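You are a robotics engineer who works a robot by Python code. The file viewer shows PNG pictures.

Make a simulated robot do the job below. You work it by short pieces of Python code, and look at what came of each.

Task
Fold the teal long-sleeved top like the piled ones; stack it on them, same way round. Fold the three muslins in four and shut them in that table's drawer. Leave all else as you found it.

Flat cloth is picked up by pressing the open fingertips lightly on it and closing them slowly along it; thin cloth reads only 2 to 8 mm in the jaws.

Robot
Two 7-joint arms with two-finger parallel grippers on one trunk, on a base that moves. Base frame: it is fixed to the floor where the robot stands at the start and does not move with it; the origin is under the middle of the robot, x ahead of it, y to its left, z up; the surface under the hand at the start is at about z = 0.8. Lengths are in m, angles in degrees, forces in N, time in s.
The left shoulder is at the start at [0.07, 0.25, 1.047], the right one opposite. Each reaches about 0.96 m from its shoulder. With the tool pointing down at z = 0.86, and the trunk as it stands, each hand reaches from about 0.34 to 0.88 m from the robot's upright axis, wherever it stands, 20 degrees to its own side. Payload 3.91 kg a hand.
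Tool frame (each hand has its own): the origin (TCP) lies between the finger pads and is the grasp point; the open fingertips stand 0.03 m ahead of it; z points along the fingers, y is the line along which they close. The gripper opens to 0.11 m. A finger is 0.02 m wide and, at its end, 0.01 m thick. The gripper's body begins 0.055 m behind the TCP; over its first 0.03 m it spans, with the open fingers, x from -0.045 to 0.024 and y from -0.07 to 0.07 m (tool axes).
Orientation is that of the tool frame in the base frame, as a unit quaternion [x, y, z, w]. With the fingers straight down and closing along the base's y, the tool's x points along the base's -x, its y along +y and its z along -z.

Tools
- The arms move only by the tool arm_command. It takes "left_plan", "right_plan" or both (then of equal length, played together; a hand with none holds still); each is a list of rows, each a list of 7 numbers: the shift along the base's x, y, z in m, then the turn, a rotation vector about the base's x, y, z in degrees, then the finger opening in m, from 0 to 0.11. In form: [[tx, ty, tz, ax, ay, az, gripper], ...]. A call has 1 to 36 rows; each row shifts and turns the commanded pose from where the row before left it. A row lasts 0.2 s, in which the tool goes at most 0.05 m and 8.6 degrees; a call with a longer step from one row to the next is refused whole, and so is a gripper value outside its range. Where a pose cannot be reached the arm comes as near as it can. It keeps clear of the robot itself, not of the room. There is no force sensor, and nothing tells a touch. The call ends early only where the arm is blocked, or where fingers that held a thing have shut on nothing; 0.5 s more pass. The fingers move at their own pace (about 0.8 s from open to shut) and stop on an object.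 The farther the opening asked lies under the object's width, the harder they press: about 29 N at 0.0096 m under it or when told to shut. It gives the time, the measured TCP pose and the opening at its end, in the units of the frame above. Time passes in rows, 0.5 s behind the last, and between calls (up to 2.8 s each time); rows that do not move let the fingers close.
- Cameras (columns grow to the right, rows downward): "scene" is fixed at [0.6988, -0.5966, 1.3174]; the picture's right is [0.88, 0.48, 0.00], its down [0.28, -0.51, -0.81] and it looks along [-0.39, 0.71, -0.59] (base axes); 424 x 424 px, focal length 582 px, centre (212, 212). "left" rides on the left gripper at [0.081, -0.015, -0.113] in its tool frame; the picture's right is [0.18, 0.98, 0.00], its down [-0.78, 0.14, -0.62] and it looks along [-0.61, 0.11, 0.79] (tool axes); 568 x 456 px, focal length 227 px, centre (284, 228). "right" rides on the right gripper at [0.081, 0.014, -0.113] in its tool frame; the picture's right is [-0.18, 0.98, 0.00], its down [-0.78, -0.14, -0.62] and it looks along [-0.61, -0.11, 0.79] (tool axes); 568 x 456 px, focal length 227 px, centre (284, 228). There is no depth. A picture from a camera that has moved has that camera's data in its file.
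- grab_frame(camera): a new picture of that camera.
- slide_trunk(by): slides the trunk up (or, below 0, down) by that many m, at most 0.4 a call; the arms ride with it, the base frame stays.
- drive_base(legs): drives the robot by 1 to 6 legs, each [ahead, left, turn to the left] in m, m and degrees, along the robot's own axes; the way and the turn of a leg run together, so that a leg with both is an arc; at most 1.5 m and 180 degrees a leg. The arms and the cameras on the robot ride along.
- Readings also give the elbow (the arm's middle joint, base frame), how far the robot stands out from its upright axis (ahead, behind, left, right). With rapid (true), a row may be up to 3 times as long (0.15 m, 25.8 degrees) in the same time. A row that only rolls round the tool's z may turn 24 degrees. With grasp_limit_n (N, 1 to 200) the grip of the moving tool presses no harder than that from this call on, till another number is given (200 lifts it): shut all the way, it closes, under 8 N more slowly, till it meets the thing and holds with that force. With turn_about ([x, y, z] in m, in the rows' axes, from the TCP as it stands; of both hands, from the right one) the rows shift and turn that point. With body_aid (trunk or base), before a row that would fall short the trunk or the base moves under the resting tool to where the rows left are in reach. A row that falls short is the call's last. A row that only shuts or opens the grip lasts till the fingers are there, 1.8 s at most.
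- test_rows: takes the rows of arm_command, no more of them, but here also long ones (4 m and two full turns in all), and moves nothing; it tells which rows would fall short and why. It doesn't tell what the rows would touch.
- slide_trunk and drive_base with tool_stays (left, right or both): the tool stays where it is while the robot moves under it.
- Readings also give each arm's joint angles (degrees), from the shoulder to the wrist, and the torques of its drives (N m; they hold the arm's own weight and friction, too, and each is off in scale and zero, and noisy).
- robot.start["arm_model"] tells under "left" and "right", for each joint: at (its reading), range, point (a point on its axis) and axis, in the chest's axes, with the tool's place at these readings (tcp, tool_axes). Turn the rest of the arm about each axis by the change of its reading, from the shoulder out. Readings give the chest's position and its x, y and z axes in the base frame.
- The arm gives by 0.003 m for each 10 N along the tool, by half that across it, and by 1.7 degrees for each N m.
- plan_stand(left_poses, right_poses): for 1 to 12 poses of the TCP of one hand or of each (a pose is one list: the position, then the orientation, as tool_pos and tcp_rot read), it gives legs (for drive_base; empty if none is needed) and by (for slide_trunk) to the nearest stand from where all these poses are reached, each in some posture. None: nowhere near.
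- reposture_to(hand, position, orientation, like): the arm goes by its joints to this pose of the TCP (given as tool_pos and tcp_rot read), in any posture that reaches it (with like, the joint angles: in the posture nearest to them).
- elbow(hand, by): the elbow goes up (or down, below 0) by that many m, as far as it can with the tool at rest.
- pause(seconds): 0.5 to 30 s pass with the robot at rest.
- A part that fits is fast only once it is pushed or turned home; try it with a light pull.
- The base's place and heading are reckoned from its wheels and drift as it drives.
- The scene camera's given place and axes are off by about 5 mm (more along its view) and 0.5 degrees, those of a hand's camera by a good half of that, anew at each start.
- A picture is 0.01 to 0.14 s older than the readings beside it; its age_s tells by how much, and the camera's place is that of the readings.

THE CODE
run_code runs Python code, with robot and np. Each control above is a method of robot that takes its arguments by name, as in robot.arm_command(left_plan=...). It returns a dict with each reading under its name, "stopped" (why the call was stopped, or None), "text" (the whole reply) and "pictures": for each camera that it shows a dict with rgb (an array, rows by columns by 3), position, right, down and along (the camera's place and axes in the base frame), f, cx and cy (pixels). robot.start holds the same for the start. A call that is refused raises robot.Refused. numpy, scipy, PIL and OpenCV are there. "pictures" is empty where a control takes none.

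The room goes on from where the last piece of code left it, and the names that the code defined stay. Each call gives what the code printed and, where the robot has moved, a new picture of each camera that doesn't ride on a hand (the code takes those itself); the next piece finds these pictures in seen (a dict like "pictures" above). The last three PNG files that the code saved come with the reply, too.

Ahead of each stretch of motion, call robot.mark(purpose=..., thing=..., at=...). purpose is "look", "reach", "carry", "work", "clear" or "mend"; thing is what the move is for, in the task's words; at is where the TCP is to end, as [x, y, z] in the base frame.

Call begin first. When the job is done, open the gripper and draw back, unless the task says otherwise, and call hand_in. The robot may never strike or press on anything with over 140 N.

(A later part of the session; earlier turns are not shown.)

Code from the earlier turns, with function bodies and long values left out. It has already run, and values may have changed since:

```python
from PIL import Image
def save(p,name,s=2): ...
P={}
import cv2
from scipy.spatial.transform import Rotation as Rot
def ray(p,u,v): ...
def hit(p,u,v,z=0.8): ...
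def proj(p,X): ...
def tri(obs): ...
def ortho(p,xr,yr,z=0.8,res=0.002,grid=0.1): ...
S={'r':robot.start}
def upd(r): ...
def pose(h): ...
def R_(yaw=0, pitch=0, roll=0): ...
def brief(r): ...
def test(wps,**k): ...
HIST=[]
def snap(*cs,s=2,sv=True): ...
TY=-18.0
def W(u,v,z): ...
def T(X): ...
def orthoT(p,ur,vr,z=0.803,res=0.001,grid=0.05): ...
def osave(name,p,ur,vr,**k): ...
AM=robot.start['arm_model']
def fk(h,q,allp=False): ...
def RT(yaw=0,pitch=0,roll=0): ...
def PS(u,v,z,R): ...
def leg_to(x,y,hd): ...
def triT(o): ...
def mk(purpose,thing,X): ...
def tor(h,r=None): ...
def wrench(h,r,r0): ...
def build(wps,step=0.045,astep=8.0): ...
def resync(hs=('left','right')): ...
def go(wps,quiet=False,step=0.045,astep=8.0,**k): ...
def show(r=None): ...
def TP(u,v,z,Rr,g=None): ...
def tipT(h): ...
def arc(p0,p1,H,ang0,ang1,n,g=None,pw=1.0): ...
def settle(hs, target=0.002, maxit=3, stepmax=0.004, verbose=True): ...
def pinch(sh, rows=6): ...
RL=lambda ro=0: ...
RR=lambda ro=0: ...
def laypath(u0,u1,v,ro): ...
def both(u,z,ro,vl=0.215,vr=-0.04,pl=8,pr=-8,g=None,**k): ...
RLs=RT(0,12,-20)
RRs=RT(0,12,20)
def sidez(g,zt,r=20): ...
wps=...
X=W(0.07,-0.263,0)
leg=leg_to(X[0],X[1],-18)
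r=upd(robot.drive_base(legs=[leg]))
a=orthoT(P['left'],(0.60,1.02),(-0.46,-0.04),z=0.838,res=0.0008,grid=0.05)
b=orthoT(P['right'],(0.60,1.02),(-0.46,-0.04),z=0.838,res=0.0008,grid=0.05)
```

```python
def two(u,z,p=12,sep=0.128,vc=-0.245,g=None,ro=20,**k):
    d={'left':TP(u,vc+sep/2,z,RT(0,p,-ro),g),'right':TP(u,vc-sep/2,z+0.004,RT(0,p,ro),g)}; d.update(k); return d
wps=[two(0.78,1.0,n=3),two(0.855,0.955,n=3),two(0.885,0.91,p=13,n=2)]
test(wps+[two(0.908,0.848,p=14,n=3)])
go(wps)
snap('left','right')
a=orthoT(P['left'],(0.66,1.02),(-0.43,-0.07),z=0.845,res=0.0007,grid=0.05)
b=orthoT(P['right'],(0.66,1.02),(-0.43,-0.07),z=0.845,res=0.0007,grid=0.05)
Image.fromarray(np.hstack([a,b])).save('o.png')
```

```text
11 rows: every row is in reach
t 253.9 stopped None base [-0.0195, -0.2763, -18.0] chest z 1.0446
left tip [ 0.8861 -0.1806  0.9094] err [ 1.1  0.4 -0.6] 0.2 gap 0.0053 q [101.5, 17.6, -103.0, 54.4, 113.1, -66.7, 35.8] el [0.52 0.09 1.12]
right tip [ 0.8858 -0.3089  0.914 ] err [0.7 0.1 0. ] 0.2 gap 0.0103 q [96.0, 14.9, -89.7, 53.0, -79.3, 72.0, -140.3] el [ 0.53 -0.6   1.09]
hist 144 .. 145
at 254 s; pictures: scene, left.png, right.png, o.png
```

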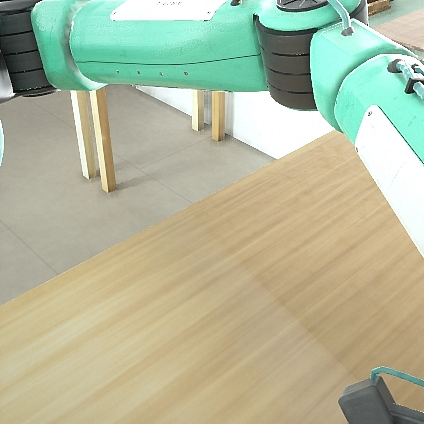

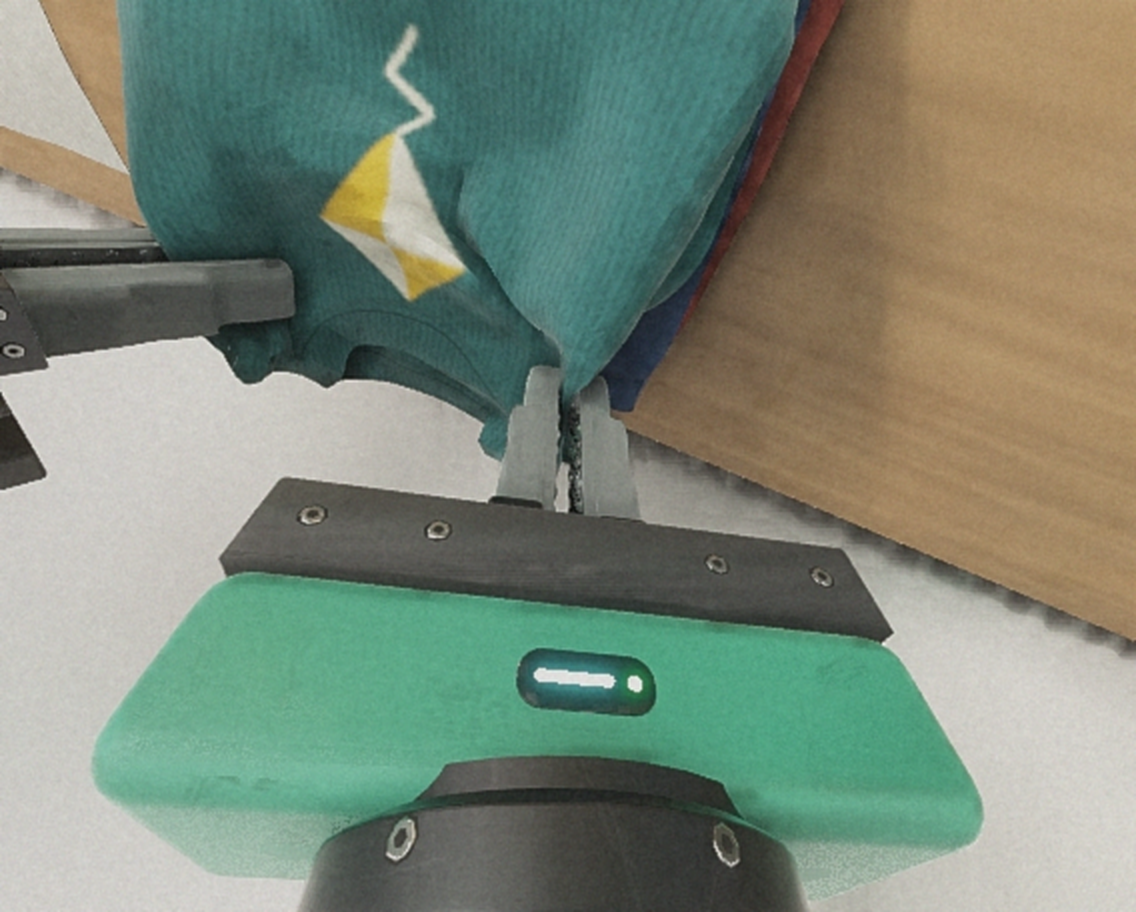

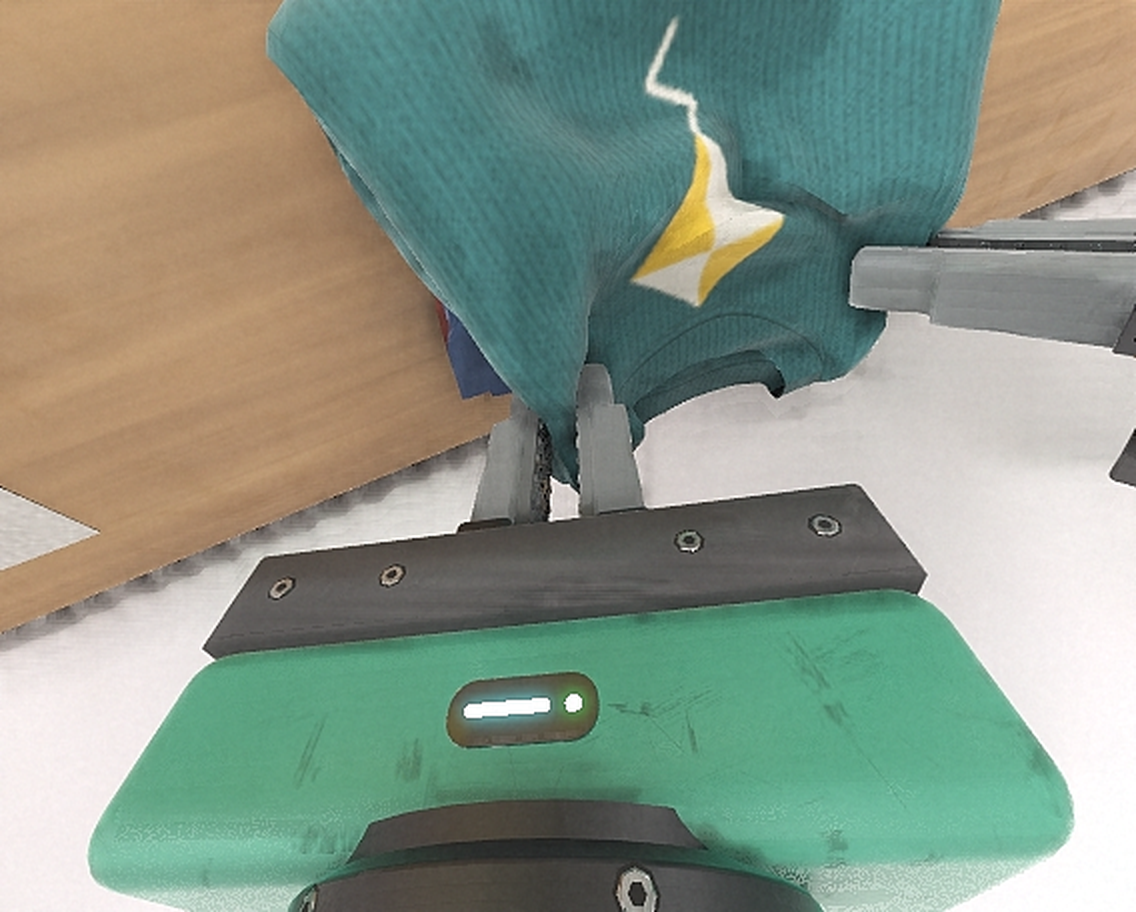

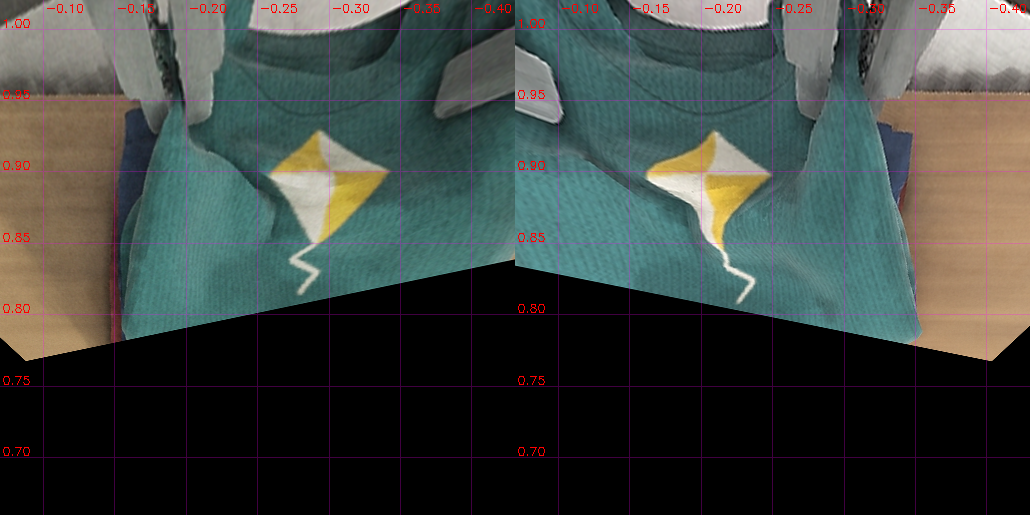

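```python
go([two(0.894,0.875,p=13,vc=-0.244,n=2),two(0.900,0.848,p=13,vc=-0.244,sep=0.128,n=3)])
snap('left','right')
a=orthoT(P['left'],(0.66,1.02),(-0.43,-0.07),z=0.845,res=0.0007,grid=0.05)
b=orthoT(P['right'],(0.66,1.02),(-0.43,-0.07),z=0.845,res=0.0007,grid=0.05)
Image.fromarray(np.hstack([a,b])).save('o.png')
```

```text
t 255.5 stopped None base [-0.0195, -0.2763, -18.0] chest z 1.0457
left tip [ 0.8979 -0.1793  0.8597] err [-2.2  0.9 11.6] 0.6 gap 0.0055 q [96.7, 15.6, -103.7, 49.4, 113.4, -63.3, 31.9] el [0.53 0.08 1.09]
right tip [ 0.8975 -0.3072  0.8675] err [-2.8  0.2 15.2] 1.3 gap 0.0104 q [91.6, 12.9, -89.7, 48.1, -79.9, 68.3, -144.2] el [ 0.53 -0.58  1.06]
hist 146 .. 147
at 257 s; pictures: scene, left.png, right.png, o.png
```

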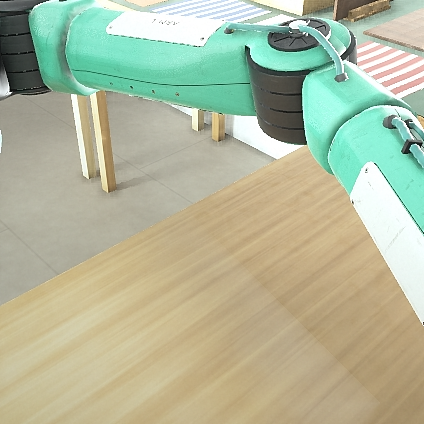

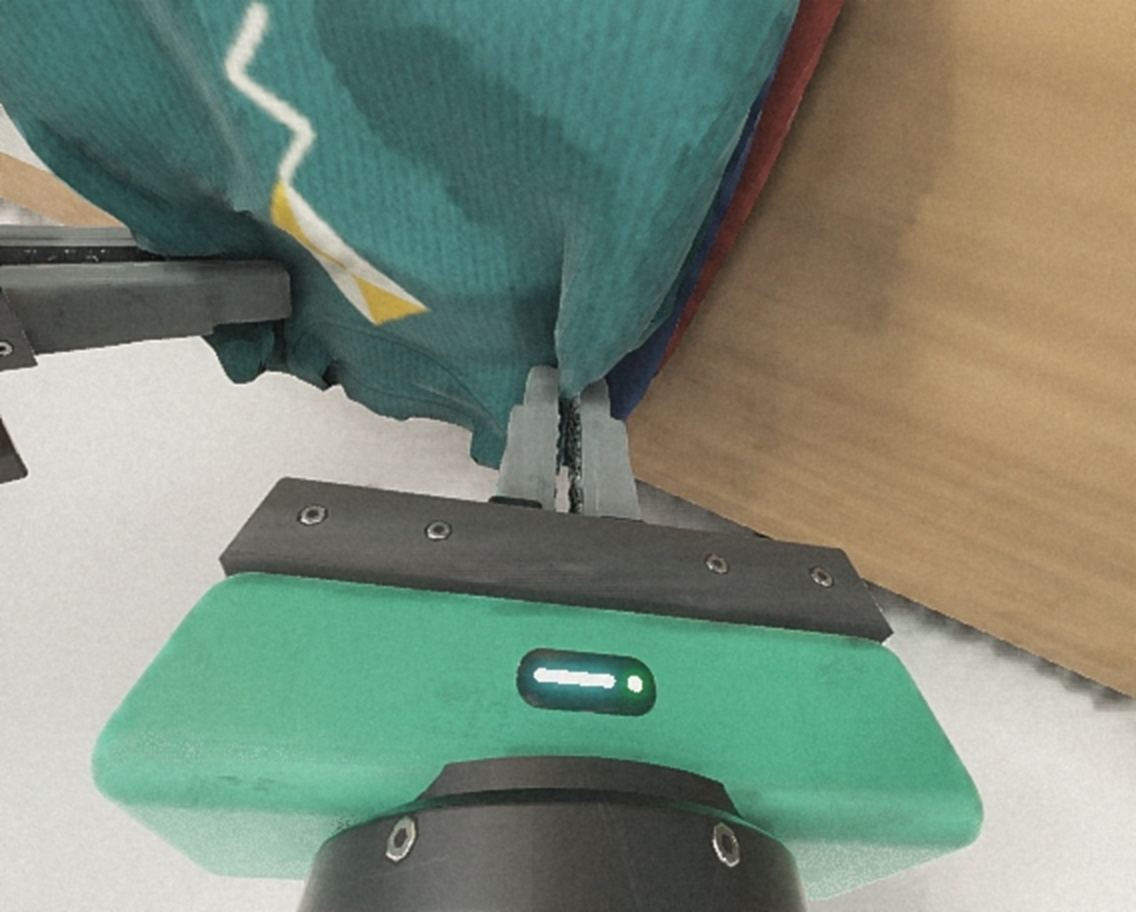

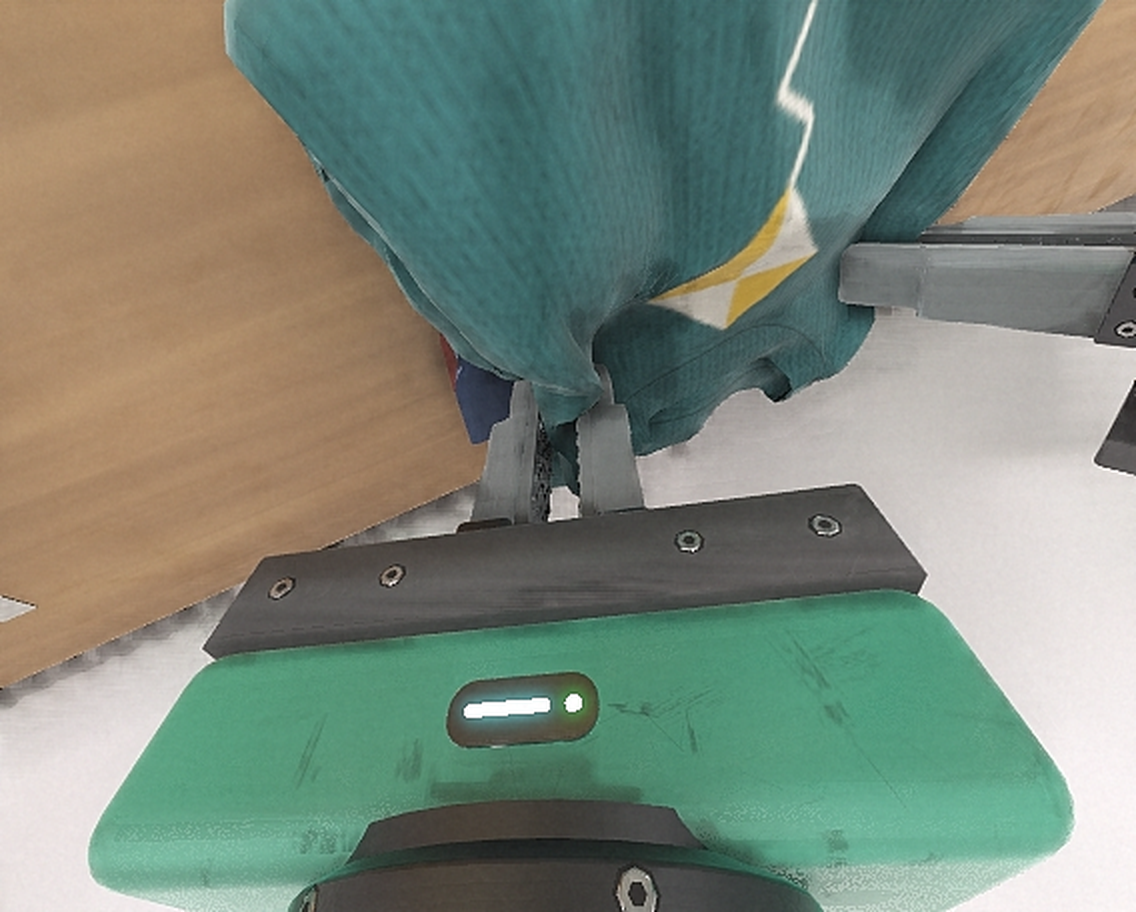

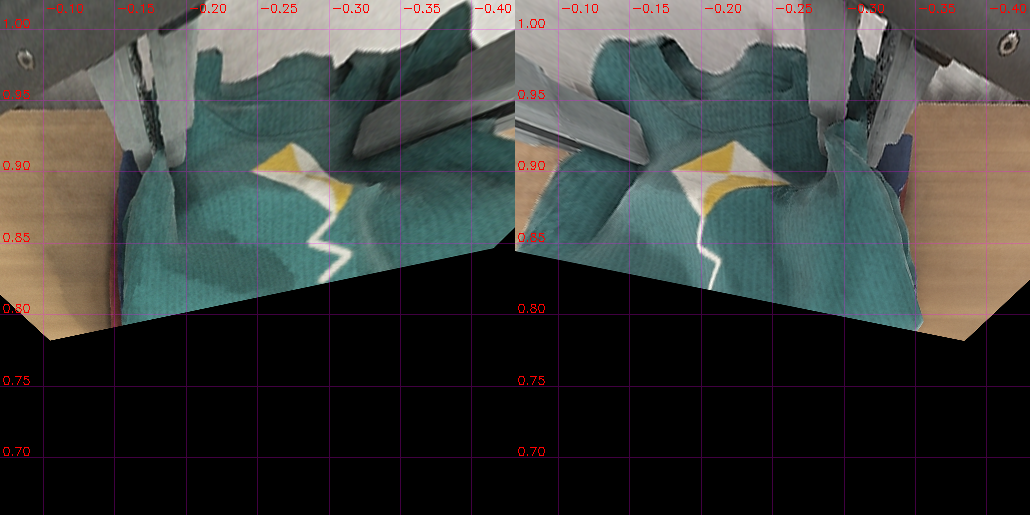

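```python
show()
mk('clear','teal top',TP(0.84,-0.15,0.99,RT(0,10,-20))[0])
go([two(0.901,0.861,p=13,vc=-0.244,sep=0.128,n=1),
    two(0.901,0.870,p=13,vc=-0.244,sep=0.152,g=0.036,n=4),
    two(0.898,0.90,p=13,vc=-0.244,sep=0.176,g=0.04,n=2),
    two(0.80,1.0,p=8,vc=-0.244,sep=0.22,g=0.04,ro=15)])
snap('left','right')
a=orthoT(P['left'],(0.66,1.02),(-0.43,-0.07),z=0.87,res=0.0007,grid=0.05)
b=orthoT(P['right'],(0.66,1.02),(-0.43,-0.07),z=0.87,res=0.0007,grid=0.05)
Image.fromarray(np.hstack([a,b])).save('o.png')
```

```text
t 255.5 stopped None base [-0.0195, -0.2763, -18.0] chest z 1.0457
left tip [ 0.8979 -0.1793  0.8597] err [-2.2  0.9 11.6] 0.6 gap 0.0055 q [96.7, 15.6, -103.7, 49.4, 113.4, -63.3, 31.9] el [0.53 0.08 1.09]
right tip [ 0.8975 -0.3072  0.8675] err [-2.8  0.2 15.2] 1.3 gap 0.0104 q [91.6, 12.9, -89.7, 48.1, -79.9, 68.3, -144.2] el [ 0.53 -0.58  1.06]
t 259.8 stopped None base [-0.0194, -0.2763, -18.0] chest z 1.0463
left tip [ 0.8    -0.1334  1.0006] err [-0.1  0.7  0.6] 0.3 gap 0.0405 q [112.2, 27.4, -102.9, 70.8, 114.8, -78.0, 42.1] el [0.48 0.15 1.18]
right tip [ 0.7994 -0.3535  1.0044] err [-0.5  0.6  0.4] 0.2 gap 0.0405 q [105.4, 24.3, -90.0, 69.5, -74.8, 84.3, -132.4] el [ 0.5  -0.66  1.15]
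hist 148 .. 149
at 260 s; pictures: scene, left.png, right.png, o.png
```

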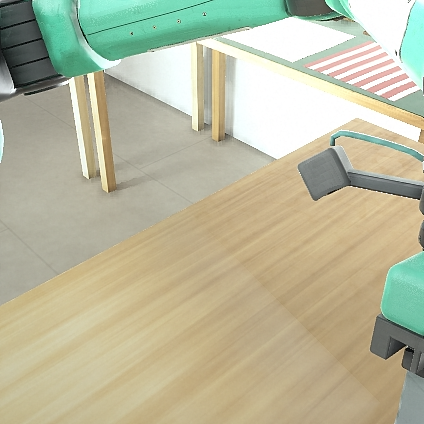

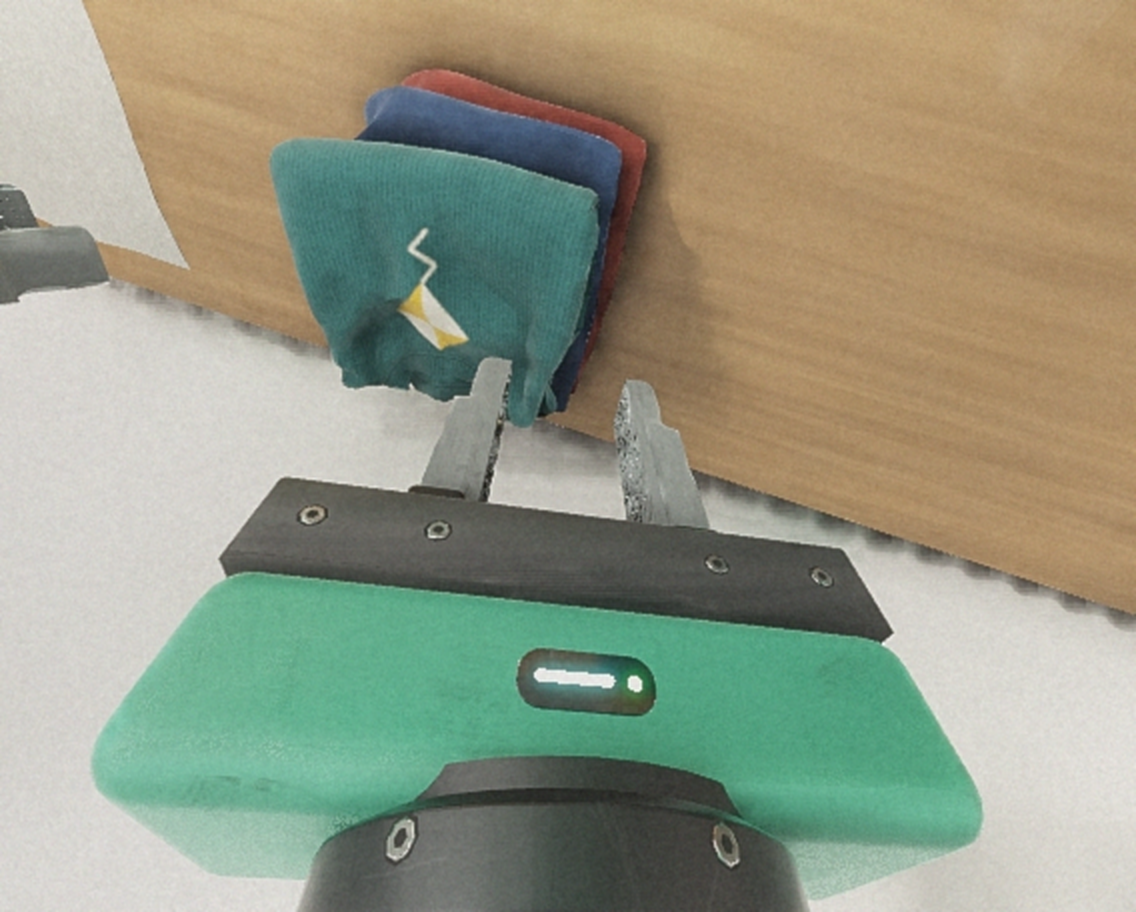

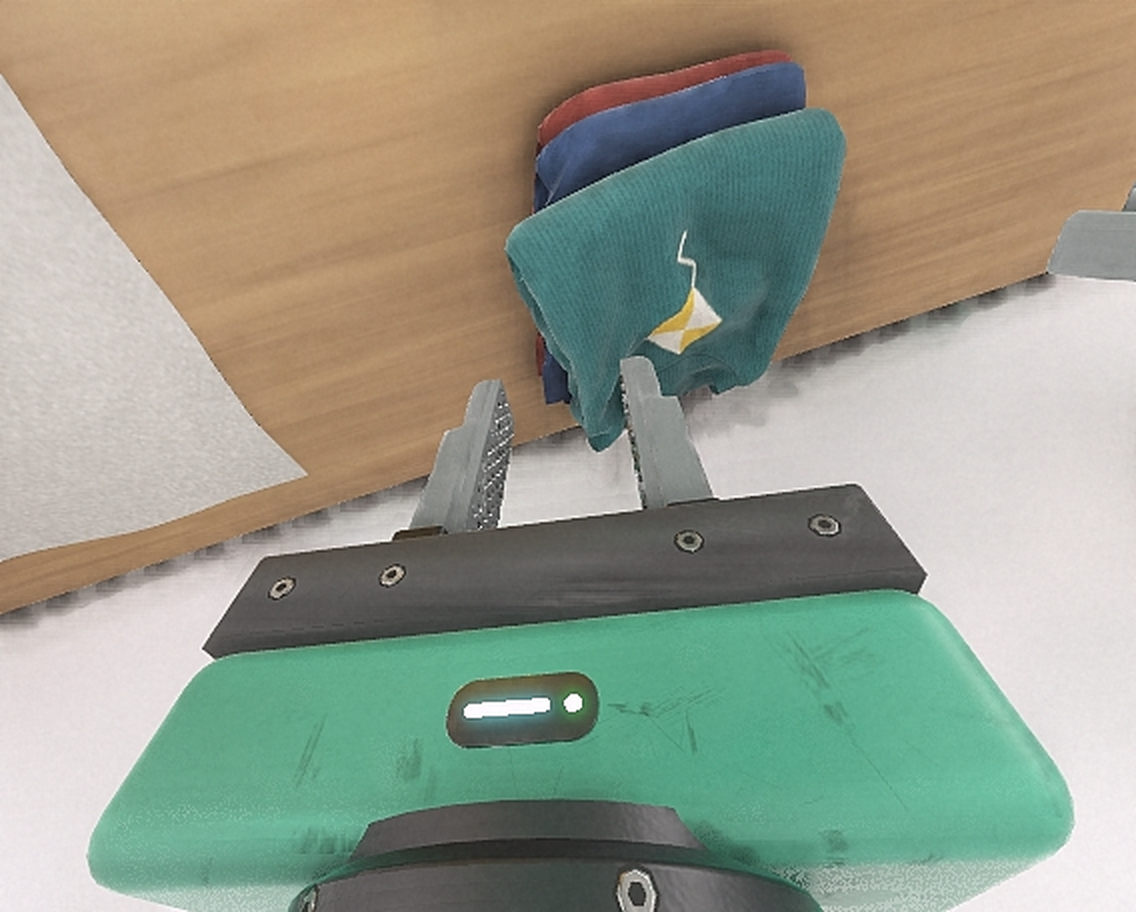

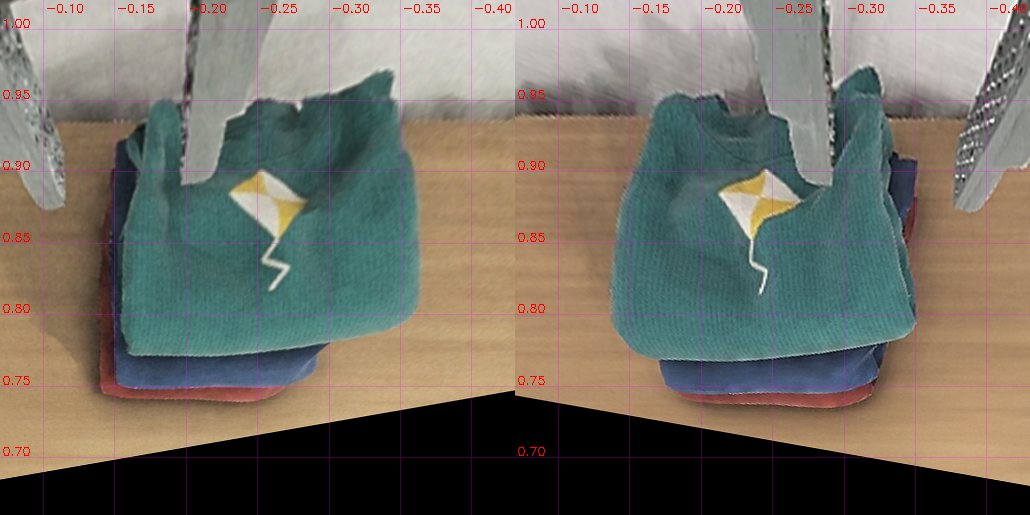

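```python
def sweep(p1,p2,ur,vr,zs,res=0.002,win=9):
    best=None
    sc=[]
    for z in zs:
        a=orthoT(p1,ur,vr,z=z,res=res,grid=0).astype(np.float32); b=orthoT(p2,ur,vr,z=z,res=res,grid=0).astype(np.float32)
        a=np.log(a+8); b=np.log(b+8)
        bl=lambda x: cv2.GaussianBlur(x,(0,0),win/2.5)
        ma,mb=bl(a),bl(b)
        cov=(bl(a*b)-ma*mb).sum(-1); va=(bl(a*a)-ma*ma).sum(-1); vb=(bl(b*b)-mb*mb).sum(-1)
        sc.append(cov/np.sqrt(np.maximum(va*vb,1e-10)))
    sc=np.array(sc); return zs[sc.argmax(0)],sc.max(0)
L,Rr_=P['left'],P['right']
for nm,a,b in [('tail end',(424,230),(686,232)),('kite bottom',(421,285),(693,287)),('kite top',(446,349),(680,353)),('teal NL',(597,193),(838,115)),('teal NR',(273,150),(507,240)),('blue NL',(621,150),(803,68)),('blue NR',(367,103),(540,153)),('red NL',(645,141),(788,54))]:
    print(nm,triT([(L,a[0]/2,a[1]/2),(Rr_,b[0]/2,b[1]/2)]))
zs=np.arange(0.80,0.92,0.003)
Z,Sc=sweep(L,Rr_,(0.72,0.98),(-0.37,-0.12),zs)
np.set_printoptions(linewidth=200)
print(np.where(Sc>0.6,np.round((Z-0.803)*1000),-1)[::8,::8].astype(int))
```

```text
tail end (array([ 0.8084, -0.2498,  0.8883]), [array([ 0.1, -1.3]), array([0.2, 1.3])])
kite bottom (array([ 0.8379, -0.249 ,  0.8965]), [array([ 0.1, -0.9]), array([0.2, 0.8])])
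kite top (array([ 0.898 , -0.2465,  0.8727]), [array([-0.2,  0.5]), array([-0.1, -0.5])])
teal NL (array([ 0.7712, -0.1581,  0.8808]), [array([-0.6,  2.1]), array([ 0.1, -2.1])])
teal NR (array([ 0.7913, -0.3487,  0.8779]), [array([-0.2, -4. ]), array([1.3, 3.8])])
blue NL (array([ 0.7558, -0.1565,  0.8442]), [array([ 0.1, -0.6]), array([-0. ,  0.6])])
blue NR (array([ 0.7659, -0.3136,  0.8349]), [array([-0.2, -4.1]), array([1., 4.])])
red NL (array([ 0.7528, -0.1482,  0.8173]), [array([ 0.4, -1.5]), array([-0.1,  1.5])])
[[ 48  87  90  75  48  -1  -1  -1  -1  -1  -1  -1  -1  -1  -1  39]
 [ 87  93  99  84  54  -1  -1  -1  -1  -1  -1  -1  -1  87  87  78]
 [108  75  78  75  69  -1  -1  -1  -1  -1  -1  -1  87  84  87  90]
 [ 99 102  96  96  -1  -1  -1  -1  -1  -1  -1  -1  -1  -1  90  93]
 [114 111 114 108  -1  -1  -1 108 102  -1  -1  81  -1  -1 105 102]
 [ -1  -1  60  45  -1  -1  -1 114  75  -1  -1  -1  -1  -1  -1  75]
 [ -1  39  -1  48  -1  -1  -1  81  75  78  -1  -1  -1  -1  75  75]
 [ -1  39  -1  -1  -1  -1  84  84  -1  -1  -1  -1  -1  -1  -1  -1]
 [ -1  96  -1  -1  -1  -1  -1  90  93  -1  -1  -1  -1  -1  -1  60]
 [ -1  -1  -1  -1  -1  -1  -1  -1  -1  93  -1  -1  -1  -1  -1  60]
 [ -1  84  -1  -1  -1  -1  -1  -1  -1  -1  -1  -1  -1  -1  -1  81]
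 [ -1  -1  -1  -1  -1  -1  -1   0   9  27  27  30  33  33  -1  78]
 [ -1  -1  -1  -1  -1  -1  -1   6  18  24  30  33  -1  27  63  -1]
 [ -1  15  -1  -1  -1  -1  -3   6  21  27  30  36  -1  27  18  -3]
 [ -1  -1  -1  -1  -1  -1  -1  -1  -1  60  -1  -1  -1  24  -1  -1]
 [ -1  -1  -1  -1  -1  -1  -1  -1  -1  -1  -1  -1  -1  -1  -1  -1]
 [ -1  -1  -1  -1  -1   6   3  60   0  -3  -1  -1  -1  -1  -1  -1]]
at 260 s; pictures: none, as the robot has not moved
```

```python
print(T(hit(HIST[125][1],510/2,660/2,0.825)))
for i in range(112,128): print(i,HIST[i][0],np.round(T(HIST[i][1]['position']),2))
ims=[]
for i in range(112,125):
    if HIST[i][0]!='scene': ims.append(orthoT(HIST[i][1],(0.48,0.78),(-0.06,0.24),z=0.835,res=0.001,grid=0.05))
ims=ims[-4:]
Image.fromarray(np.hstack(ims)).save('o.png')
# the best view of the pile
best=[]
for i,(c,p) in enumerate(HIST[:142]):
    uv,w=proj(p,np.array([W(0.75,-0.15,0.85),W(0.96,-0.34,0.85),W(0.75,-0.34,0.85),W(0.96,-0.15,0.85)]))
    if c!='scene' and (w>0.05).all() and (uv>0).all() and (uv[:,0]<568).all() and (uv[:,1]<260).all():
        best.append((np.linalg.norm(np.array(p['position'])-W(0.85,-0.245,0.85)),i))
best.sort(); print(best[:6])
Image.fromarray(np.hstack([orthoT(HIST[i][1],(0.70,1.0),(-0.40,-0.10),z=0.85,res=0.001,grid=0.05) for d,i in best[:4]])).save('o2.png')
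```

```text
[ 0.55252124 -0.0058078   0.825     ]
112 right [0.39 0.15 0.93]
113 scene [ 0.85 -0.35  1.32]
114 left [0.49 0.28 1.14]
115 right [0.38 0.03 1.1 ]
116 scene [ 0.85 -0.35  1.32]
117 left [0.35 0.25 1.  ]
118 right [0.36 0.05 1.04]
119 left [0.7  0.26 1.02]
120 right [0.73 0.04 1.05]
121 scene [ 0.85 -0.35  1.32]
122 left [0.59 0.23 1.08]
123 right [ 0.59 -0.07  1.07]
124 scene [ 0.85 -0.35  1.32]
125 scene [ 0.85 -0.35  1.32]
126 left [0.59 0.23 1.08]
127 right [ 0.59 -0.07  1.07]
[(np.float64(0.6146613280592446), 1), (np.float64(0.6186732502891646), 139), (np.float64(0.6564113780471122), 80), (np.float64(0.8043661810192587), 79), (np.float64(0.8427390619812628), 3)]
at 260 s; pictures: o.png, o2.png
```

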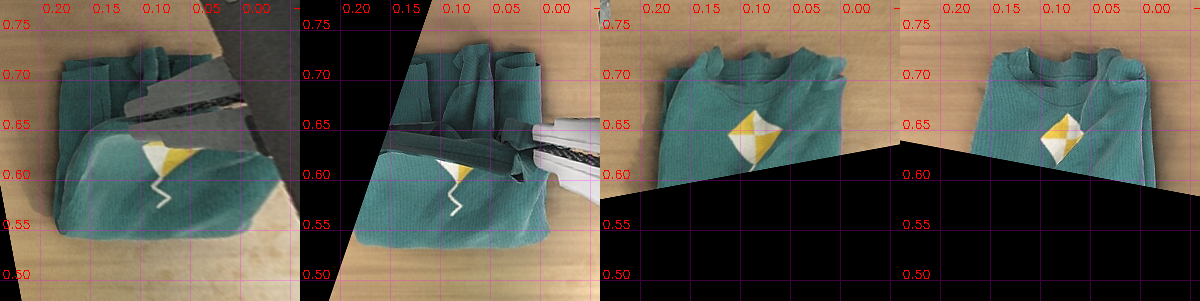

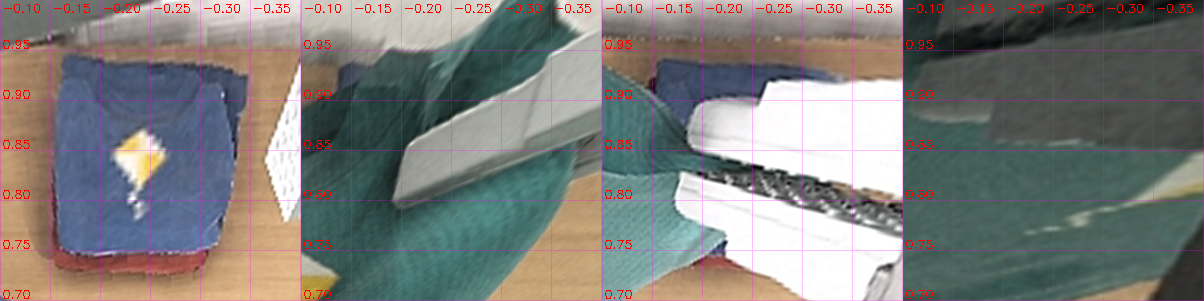

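```python
from scipy.optimize import least_squares
RNG=np.array(AM['left']['range'])
def ik(h,pos,Rr,st,q0=None,sw=10):
    # st=(u,v,heading rel table,chest z); sw= elbow swivel above the horizontal, deg
    Rb=Rot.from_euler('z',TY+st[2],degrees=True); o=W(st[0],st[1],st[3])
    p=Rb.inv().apply(pos-o); Rt=(Rb.inv()*Rr).as_matrix()
    sg=1 if h=='left' else -1
    def swv(pts):
        s,e,w=pts[1],pts[3],pts[5]; a=(w-s)/np.linalg.norm(w-s)
        out=np.cross([0,0,1],a)*sg; out/=np.linalg.norm(out); up=np.cross(a,out)*sg
        return np.degrees(np.arctan2((e-s)@up,(e-s)@out))
    def res(q):
        x,M,pts,_=fk(h,q,True)
        return np.r_[(x-p)*100,Rot.from_matrix(M@Rt.T).as_rotvec()*20,(swv(pts)-sw)*0.01]
    best=None
    starts=[q0] if q0 is not None else []
    starts+=[np.array(([105,33,-100,90,108,-70] if h=='left' else [100,33,-92,90,-80,75])+[j7]) for j7 in (-120,0,120)]
    for s0 in starts:
        r=least_squares(res,np.clip(s0,RNG[:,0]+1,RNG[:,1]-1),bounds=(RNG[:,0],RNG[:,1]),max_nfev=60)
        if best is None or r.cost<best.cost-1e-4: best=r
        if best.cost<1e-3: break
    q=best.x; x,M,pts,_=fk(h,q,True)
    return q,np.linalg.norm(x-p),T(o+Rb.apply(pts[3])),swv(pts),T(o+Rb.apply(pts[5]))
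def chk(st,lst,sw=10):
    q0={}
    for nm,h,tp in lst:
        q,e,el,s,wr=ik(h,tp[0],tp[1],st,q0.get(h),sw); q0[h]=q
        mg=np.minimum(q-RNG[:,0],RNG[:,1]-q)
        print('%-10s %-5s err %.3f margin %3.0f(J%d) q'%(nm,h,e,mg.min(),mg.argmin()+1),np.round(q).astype(int),'el',np.round(el,2),'sw %.0f'%s,'wr',np.round(wr,2))
def stand():
    x,y,hd=S['r']['robot x, y, heading']; t=T(np.array([x,y,0])); return (t[0],t[1],hd-TY,S['r']['chest position'][2])
print(stand())
chk(stand(),[('now',h,pose(h)) for h in ['left','right']])
st=(-0.04,-0.17,-25,1.15)
z=0.805
chk(st,[('f1 start','left',TP(0.60,-0.42,z,RT(-90))),('f1 start','right',TP(0.605,-0.672,z,RT(-90))),
        ('f1 end','left',TP(0.36,-0.425,z,RT(-90,0,25))),('f1 end','right',TP(0.365,-0.675,z,RT(-90,0,25))),
        ('f2 start','left',TP(0.46,-0.67,z,RT(-180,10))),('f2 start','right',TP(0.355,-0.67,z,RT(0,10))),
        ('f2 end','left',TP(0.46,-0.43,z,RT(-180,10,25))),('f2 end','right',TP(0.35,-0.43,z,RT(0,10,-25)))])
```

```text
(np.float64(0.06693089912967198), np.float64(-0.2687718451432249), 0.0, 1.0463)
now        left  err 0.000 margin  35(J6) q [ 110   27 -100   69  113  -80   41] el [0.48 0.15 1.17] sw 10 wr [ 0.77 -0.08  1.21]
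now        right err 0.000 margin  35(J6) q [ 109   22  -98   66  -68   80 -135] el [ 0.49 -0.65  1.17] sw 10 wr [ 0.77 -0.41  1.21]
f1 start   left  err 0.000 margin  36(J2) q [  86   13 -103   67   92  -75  -11] el [ 0.51 -0.07  1.12] sw 10 wr [ 0.6  -0.42  1.03]
f1 start   right err 0.000 margin  34(J4) q [  83   12 -101   36  -84   78  -91] el [ 0.24 -0.65  1.1 ] sw 10 wr [ 0.6  -0.67  1.03]
f1 end     left  err 0.000 margin  24(J2) q [  86    1 -109  106   63  -90   44] el [ 0.48 -0.15  1.12] sw 10 wr [ 0.27 -0.43  1.  ]
f1 end     right err 0.000 margin  31(J4) q [  83   62 -104  113 -116   51  -55] el [-0.05 -0.82  1.12] sw 10 wr [ 0.27 -0.67  1.  ]
f2 start   left  err 0.024 margin   0(J2) q [  78  -23  -91   27   91  -79 -106] el [ 0.37 -0.28  1.08] sw -6 wr [ 0.48 -0.63  1.03]
f2 start   right err 0.000 margin  21(J7) q [  86   56 -105  107 -103   65 -151] el [-0.01 -0.82  1.13] sw 10 wr [ 0.32 -0.67  1.02]
f2 end     left  err 0.000 margin  41(J3) q [  85   25 -106   96   93  -47  -89] el [0.53 0.01 1.12] sw 10 wr [ 0.5  -0.34  1.  ]
f2 end     right err 0.000 margin  20(J6) q [  86   17 -111  118 -119   95 -102] el [ 0.22 -0.68  1.12] sw 10 wr [ 0.31 -0.34  1.  ]
at 260 s; pictures: none, as the robot has not moved
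```

```python
X=W(-0.04,-0.17,0); leg=leg_to(X[0],X[1],TY-25); print(leg)
mk('reach','yellow muslin',W(0.60,-0.672,0.835))
r=upd(robot.drive_base(legs=[leg])); print(r['stopped'])
r=upd(robot.slide_trunk(by=0.1)); resync(); show(); print(stand())
snap('left','right')
a=orthoT(P['left'],(0.28,1.02),(-1.0,-0.25),res=0.00135,grid=0.05)
b=orthoT(P['right'],(0.28,1.02),(-1.0,-0.25),res=0.00135,grid=0.05)
Image.fromarray(np.hstack([a,b])).save('o.png')
```

```text
[-0.12677765406328537, 0.0738710829920186, -25.0]
None
t 263.6 stopped None base [-0.0838, -0.1502, -42.9] chest z 1.1463
left tip [ 0.6832 -0.3585  1.0998] err [0. 0. 0.] 0.0 gap 0.0405 q [112.1, 27.5, -102.7, 70.8, 114.7, -78.1, 42.1] el [0.51 0.04 1.28]
right tip [ 0.5895 -0.5584  1.1032] err [0. 0. 0.] 0.0 gap 0.0405 q [105.3, 24.3, -90.0, 69.4, -74.8, 84.2, -132.5] el [ 0.19 -0.71  1.25]
(np.float64(-0.03328418351041677), np.float64(-0.16874431287615266), -24.9, 1.1463)
hist 150 .. 151
at 264 s; pictures: scene, left.png, right.png, o.png
```

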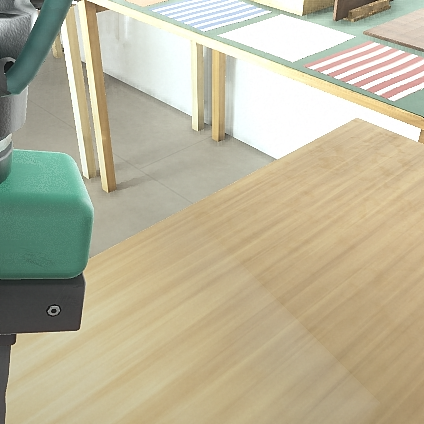

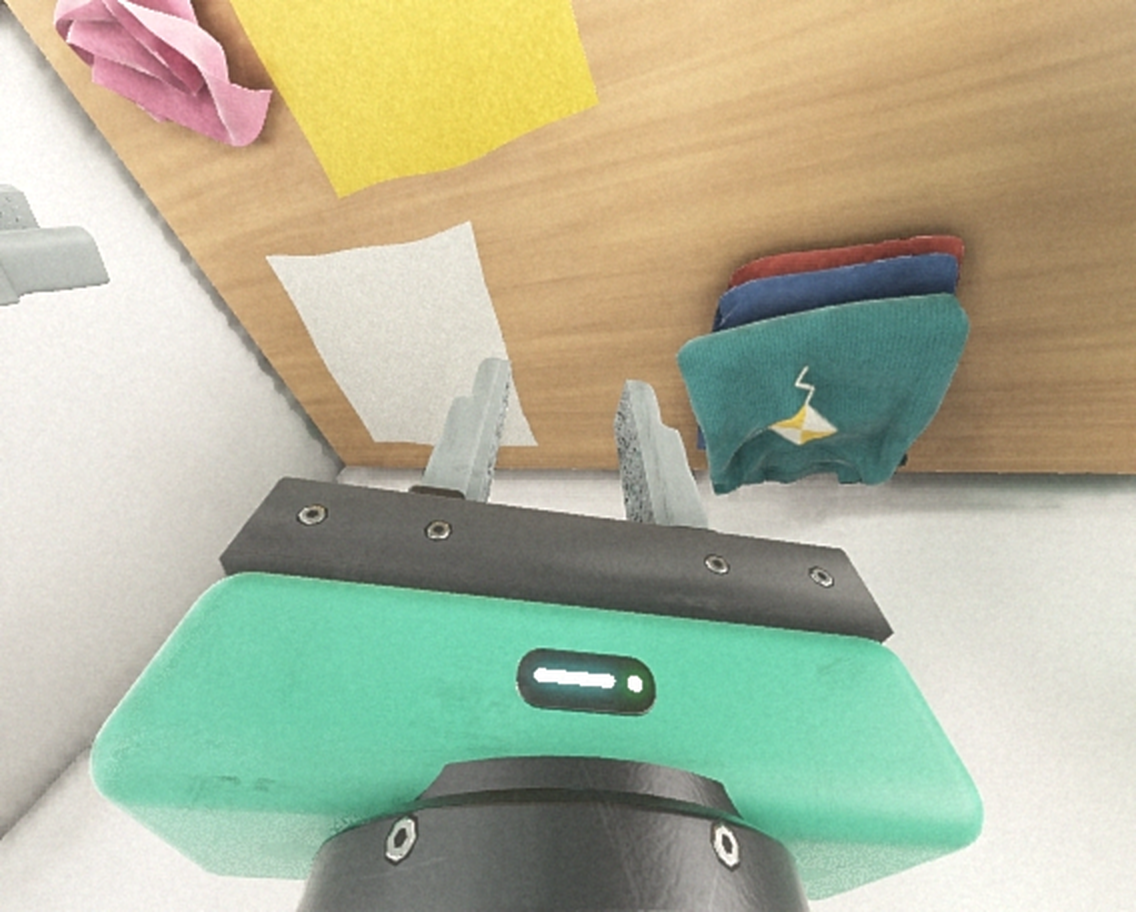

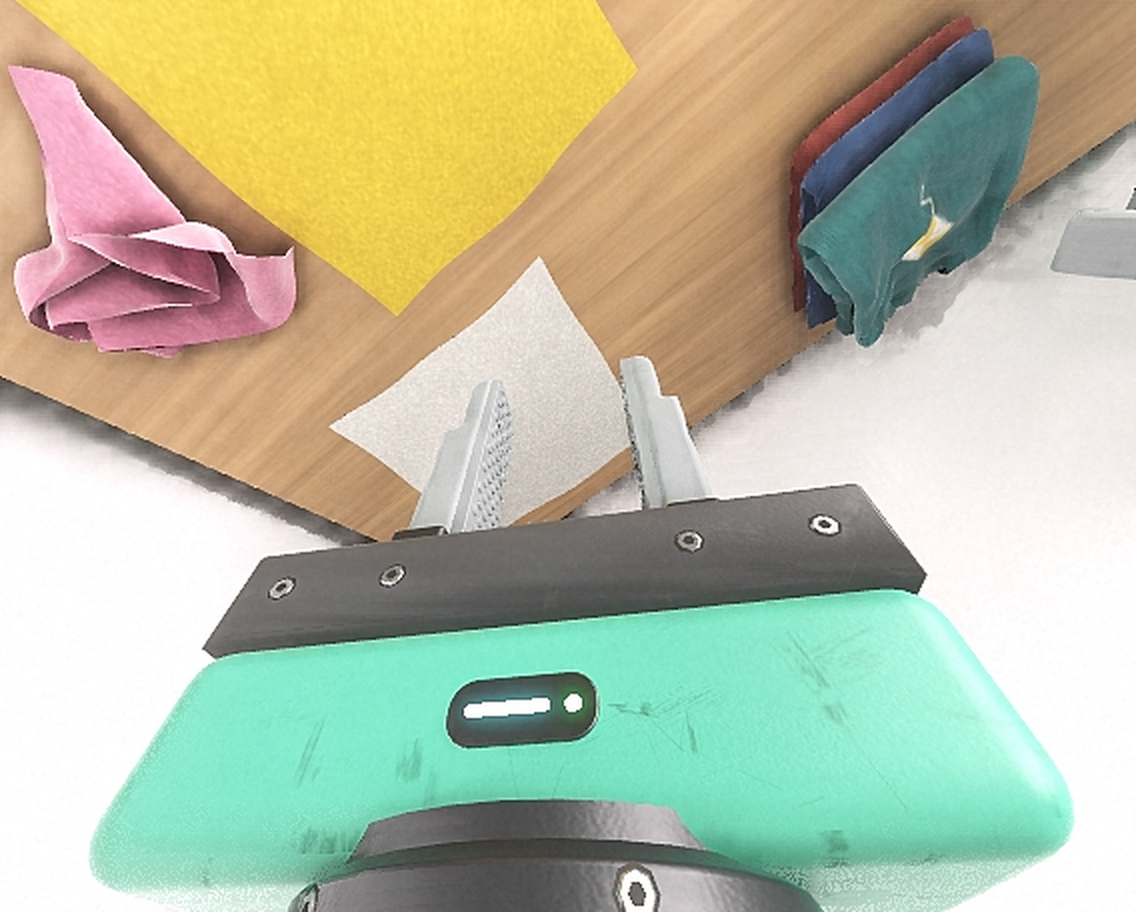

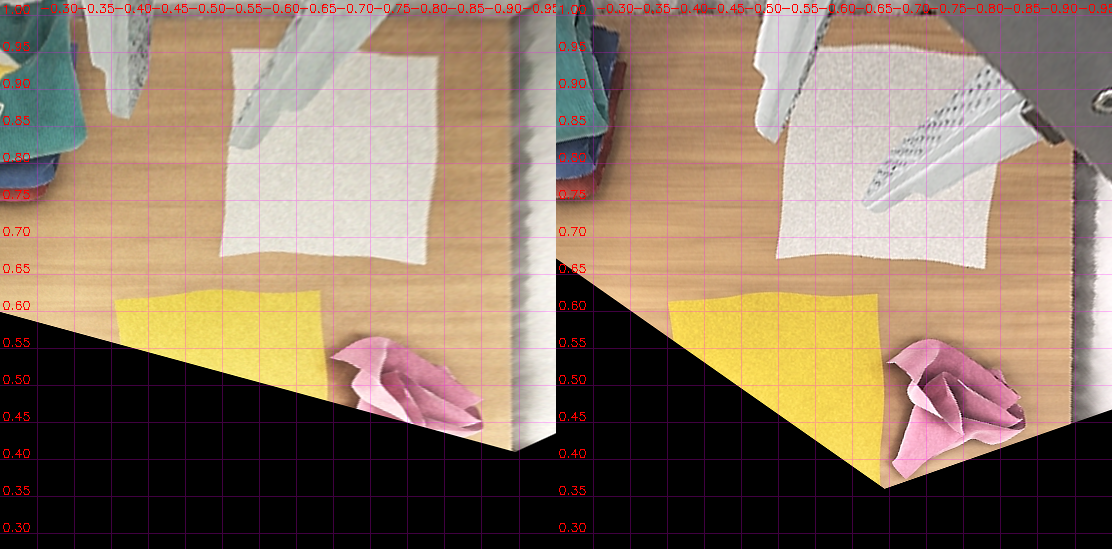

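```python
R90=RT(-90)
wps=[{'left':TP(0.594,-0.419,0.86,R90,0.032),'right':TP(0.602,-0.669,0.86,R90,0.032)}]
test(wps); go(wps)
snap('left','right')
def duo(ur,vr,z=0.804,res=None,grid=0.025,name='o.png',cams=('left','right')):
    res=res or max((vr[1]-vr[0])/560,(ur[1]-ur[0])/800)
    Image.fromarray(np.hstack([orthoT(P[c],ur,vr,z=z,res=res,grid=grid) for c in cams])).save(name)
duo((0.28,0.68),(-0.76,-0.36),grid=0.05)
```

```text
9 rows: every row is in reach
t 266.0 stopped None base [-0.0838, -0.1502, -42.9] chest z 1.1462
left tip [ 0.5927 -0.4186  0.8605] err [-1.2  0.4  0.5] 0.3 gap 0.0315 q [95.3, 13.8, -108.6, 73.3, 100.0, -75.0, -8.0] el [ 0.52 -0.06  1.18]
right tip [ 0.6006 -0.669   0.861 ] err [-1.4  0.2  1. ] 0.3 gap 0.0314 q [90.1, 17.8, -102.8, 48.7, -81.8, 80.2, -84.6] el [ 0.23 -0.68  1.14]
hist 152 .. 153
at 266 s; pictures: scene, left.png, right.png, o.png
```

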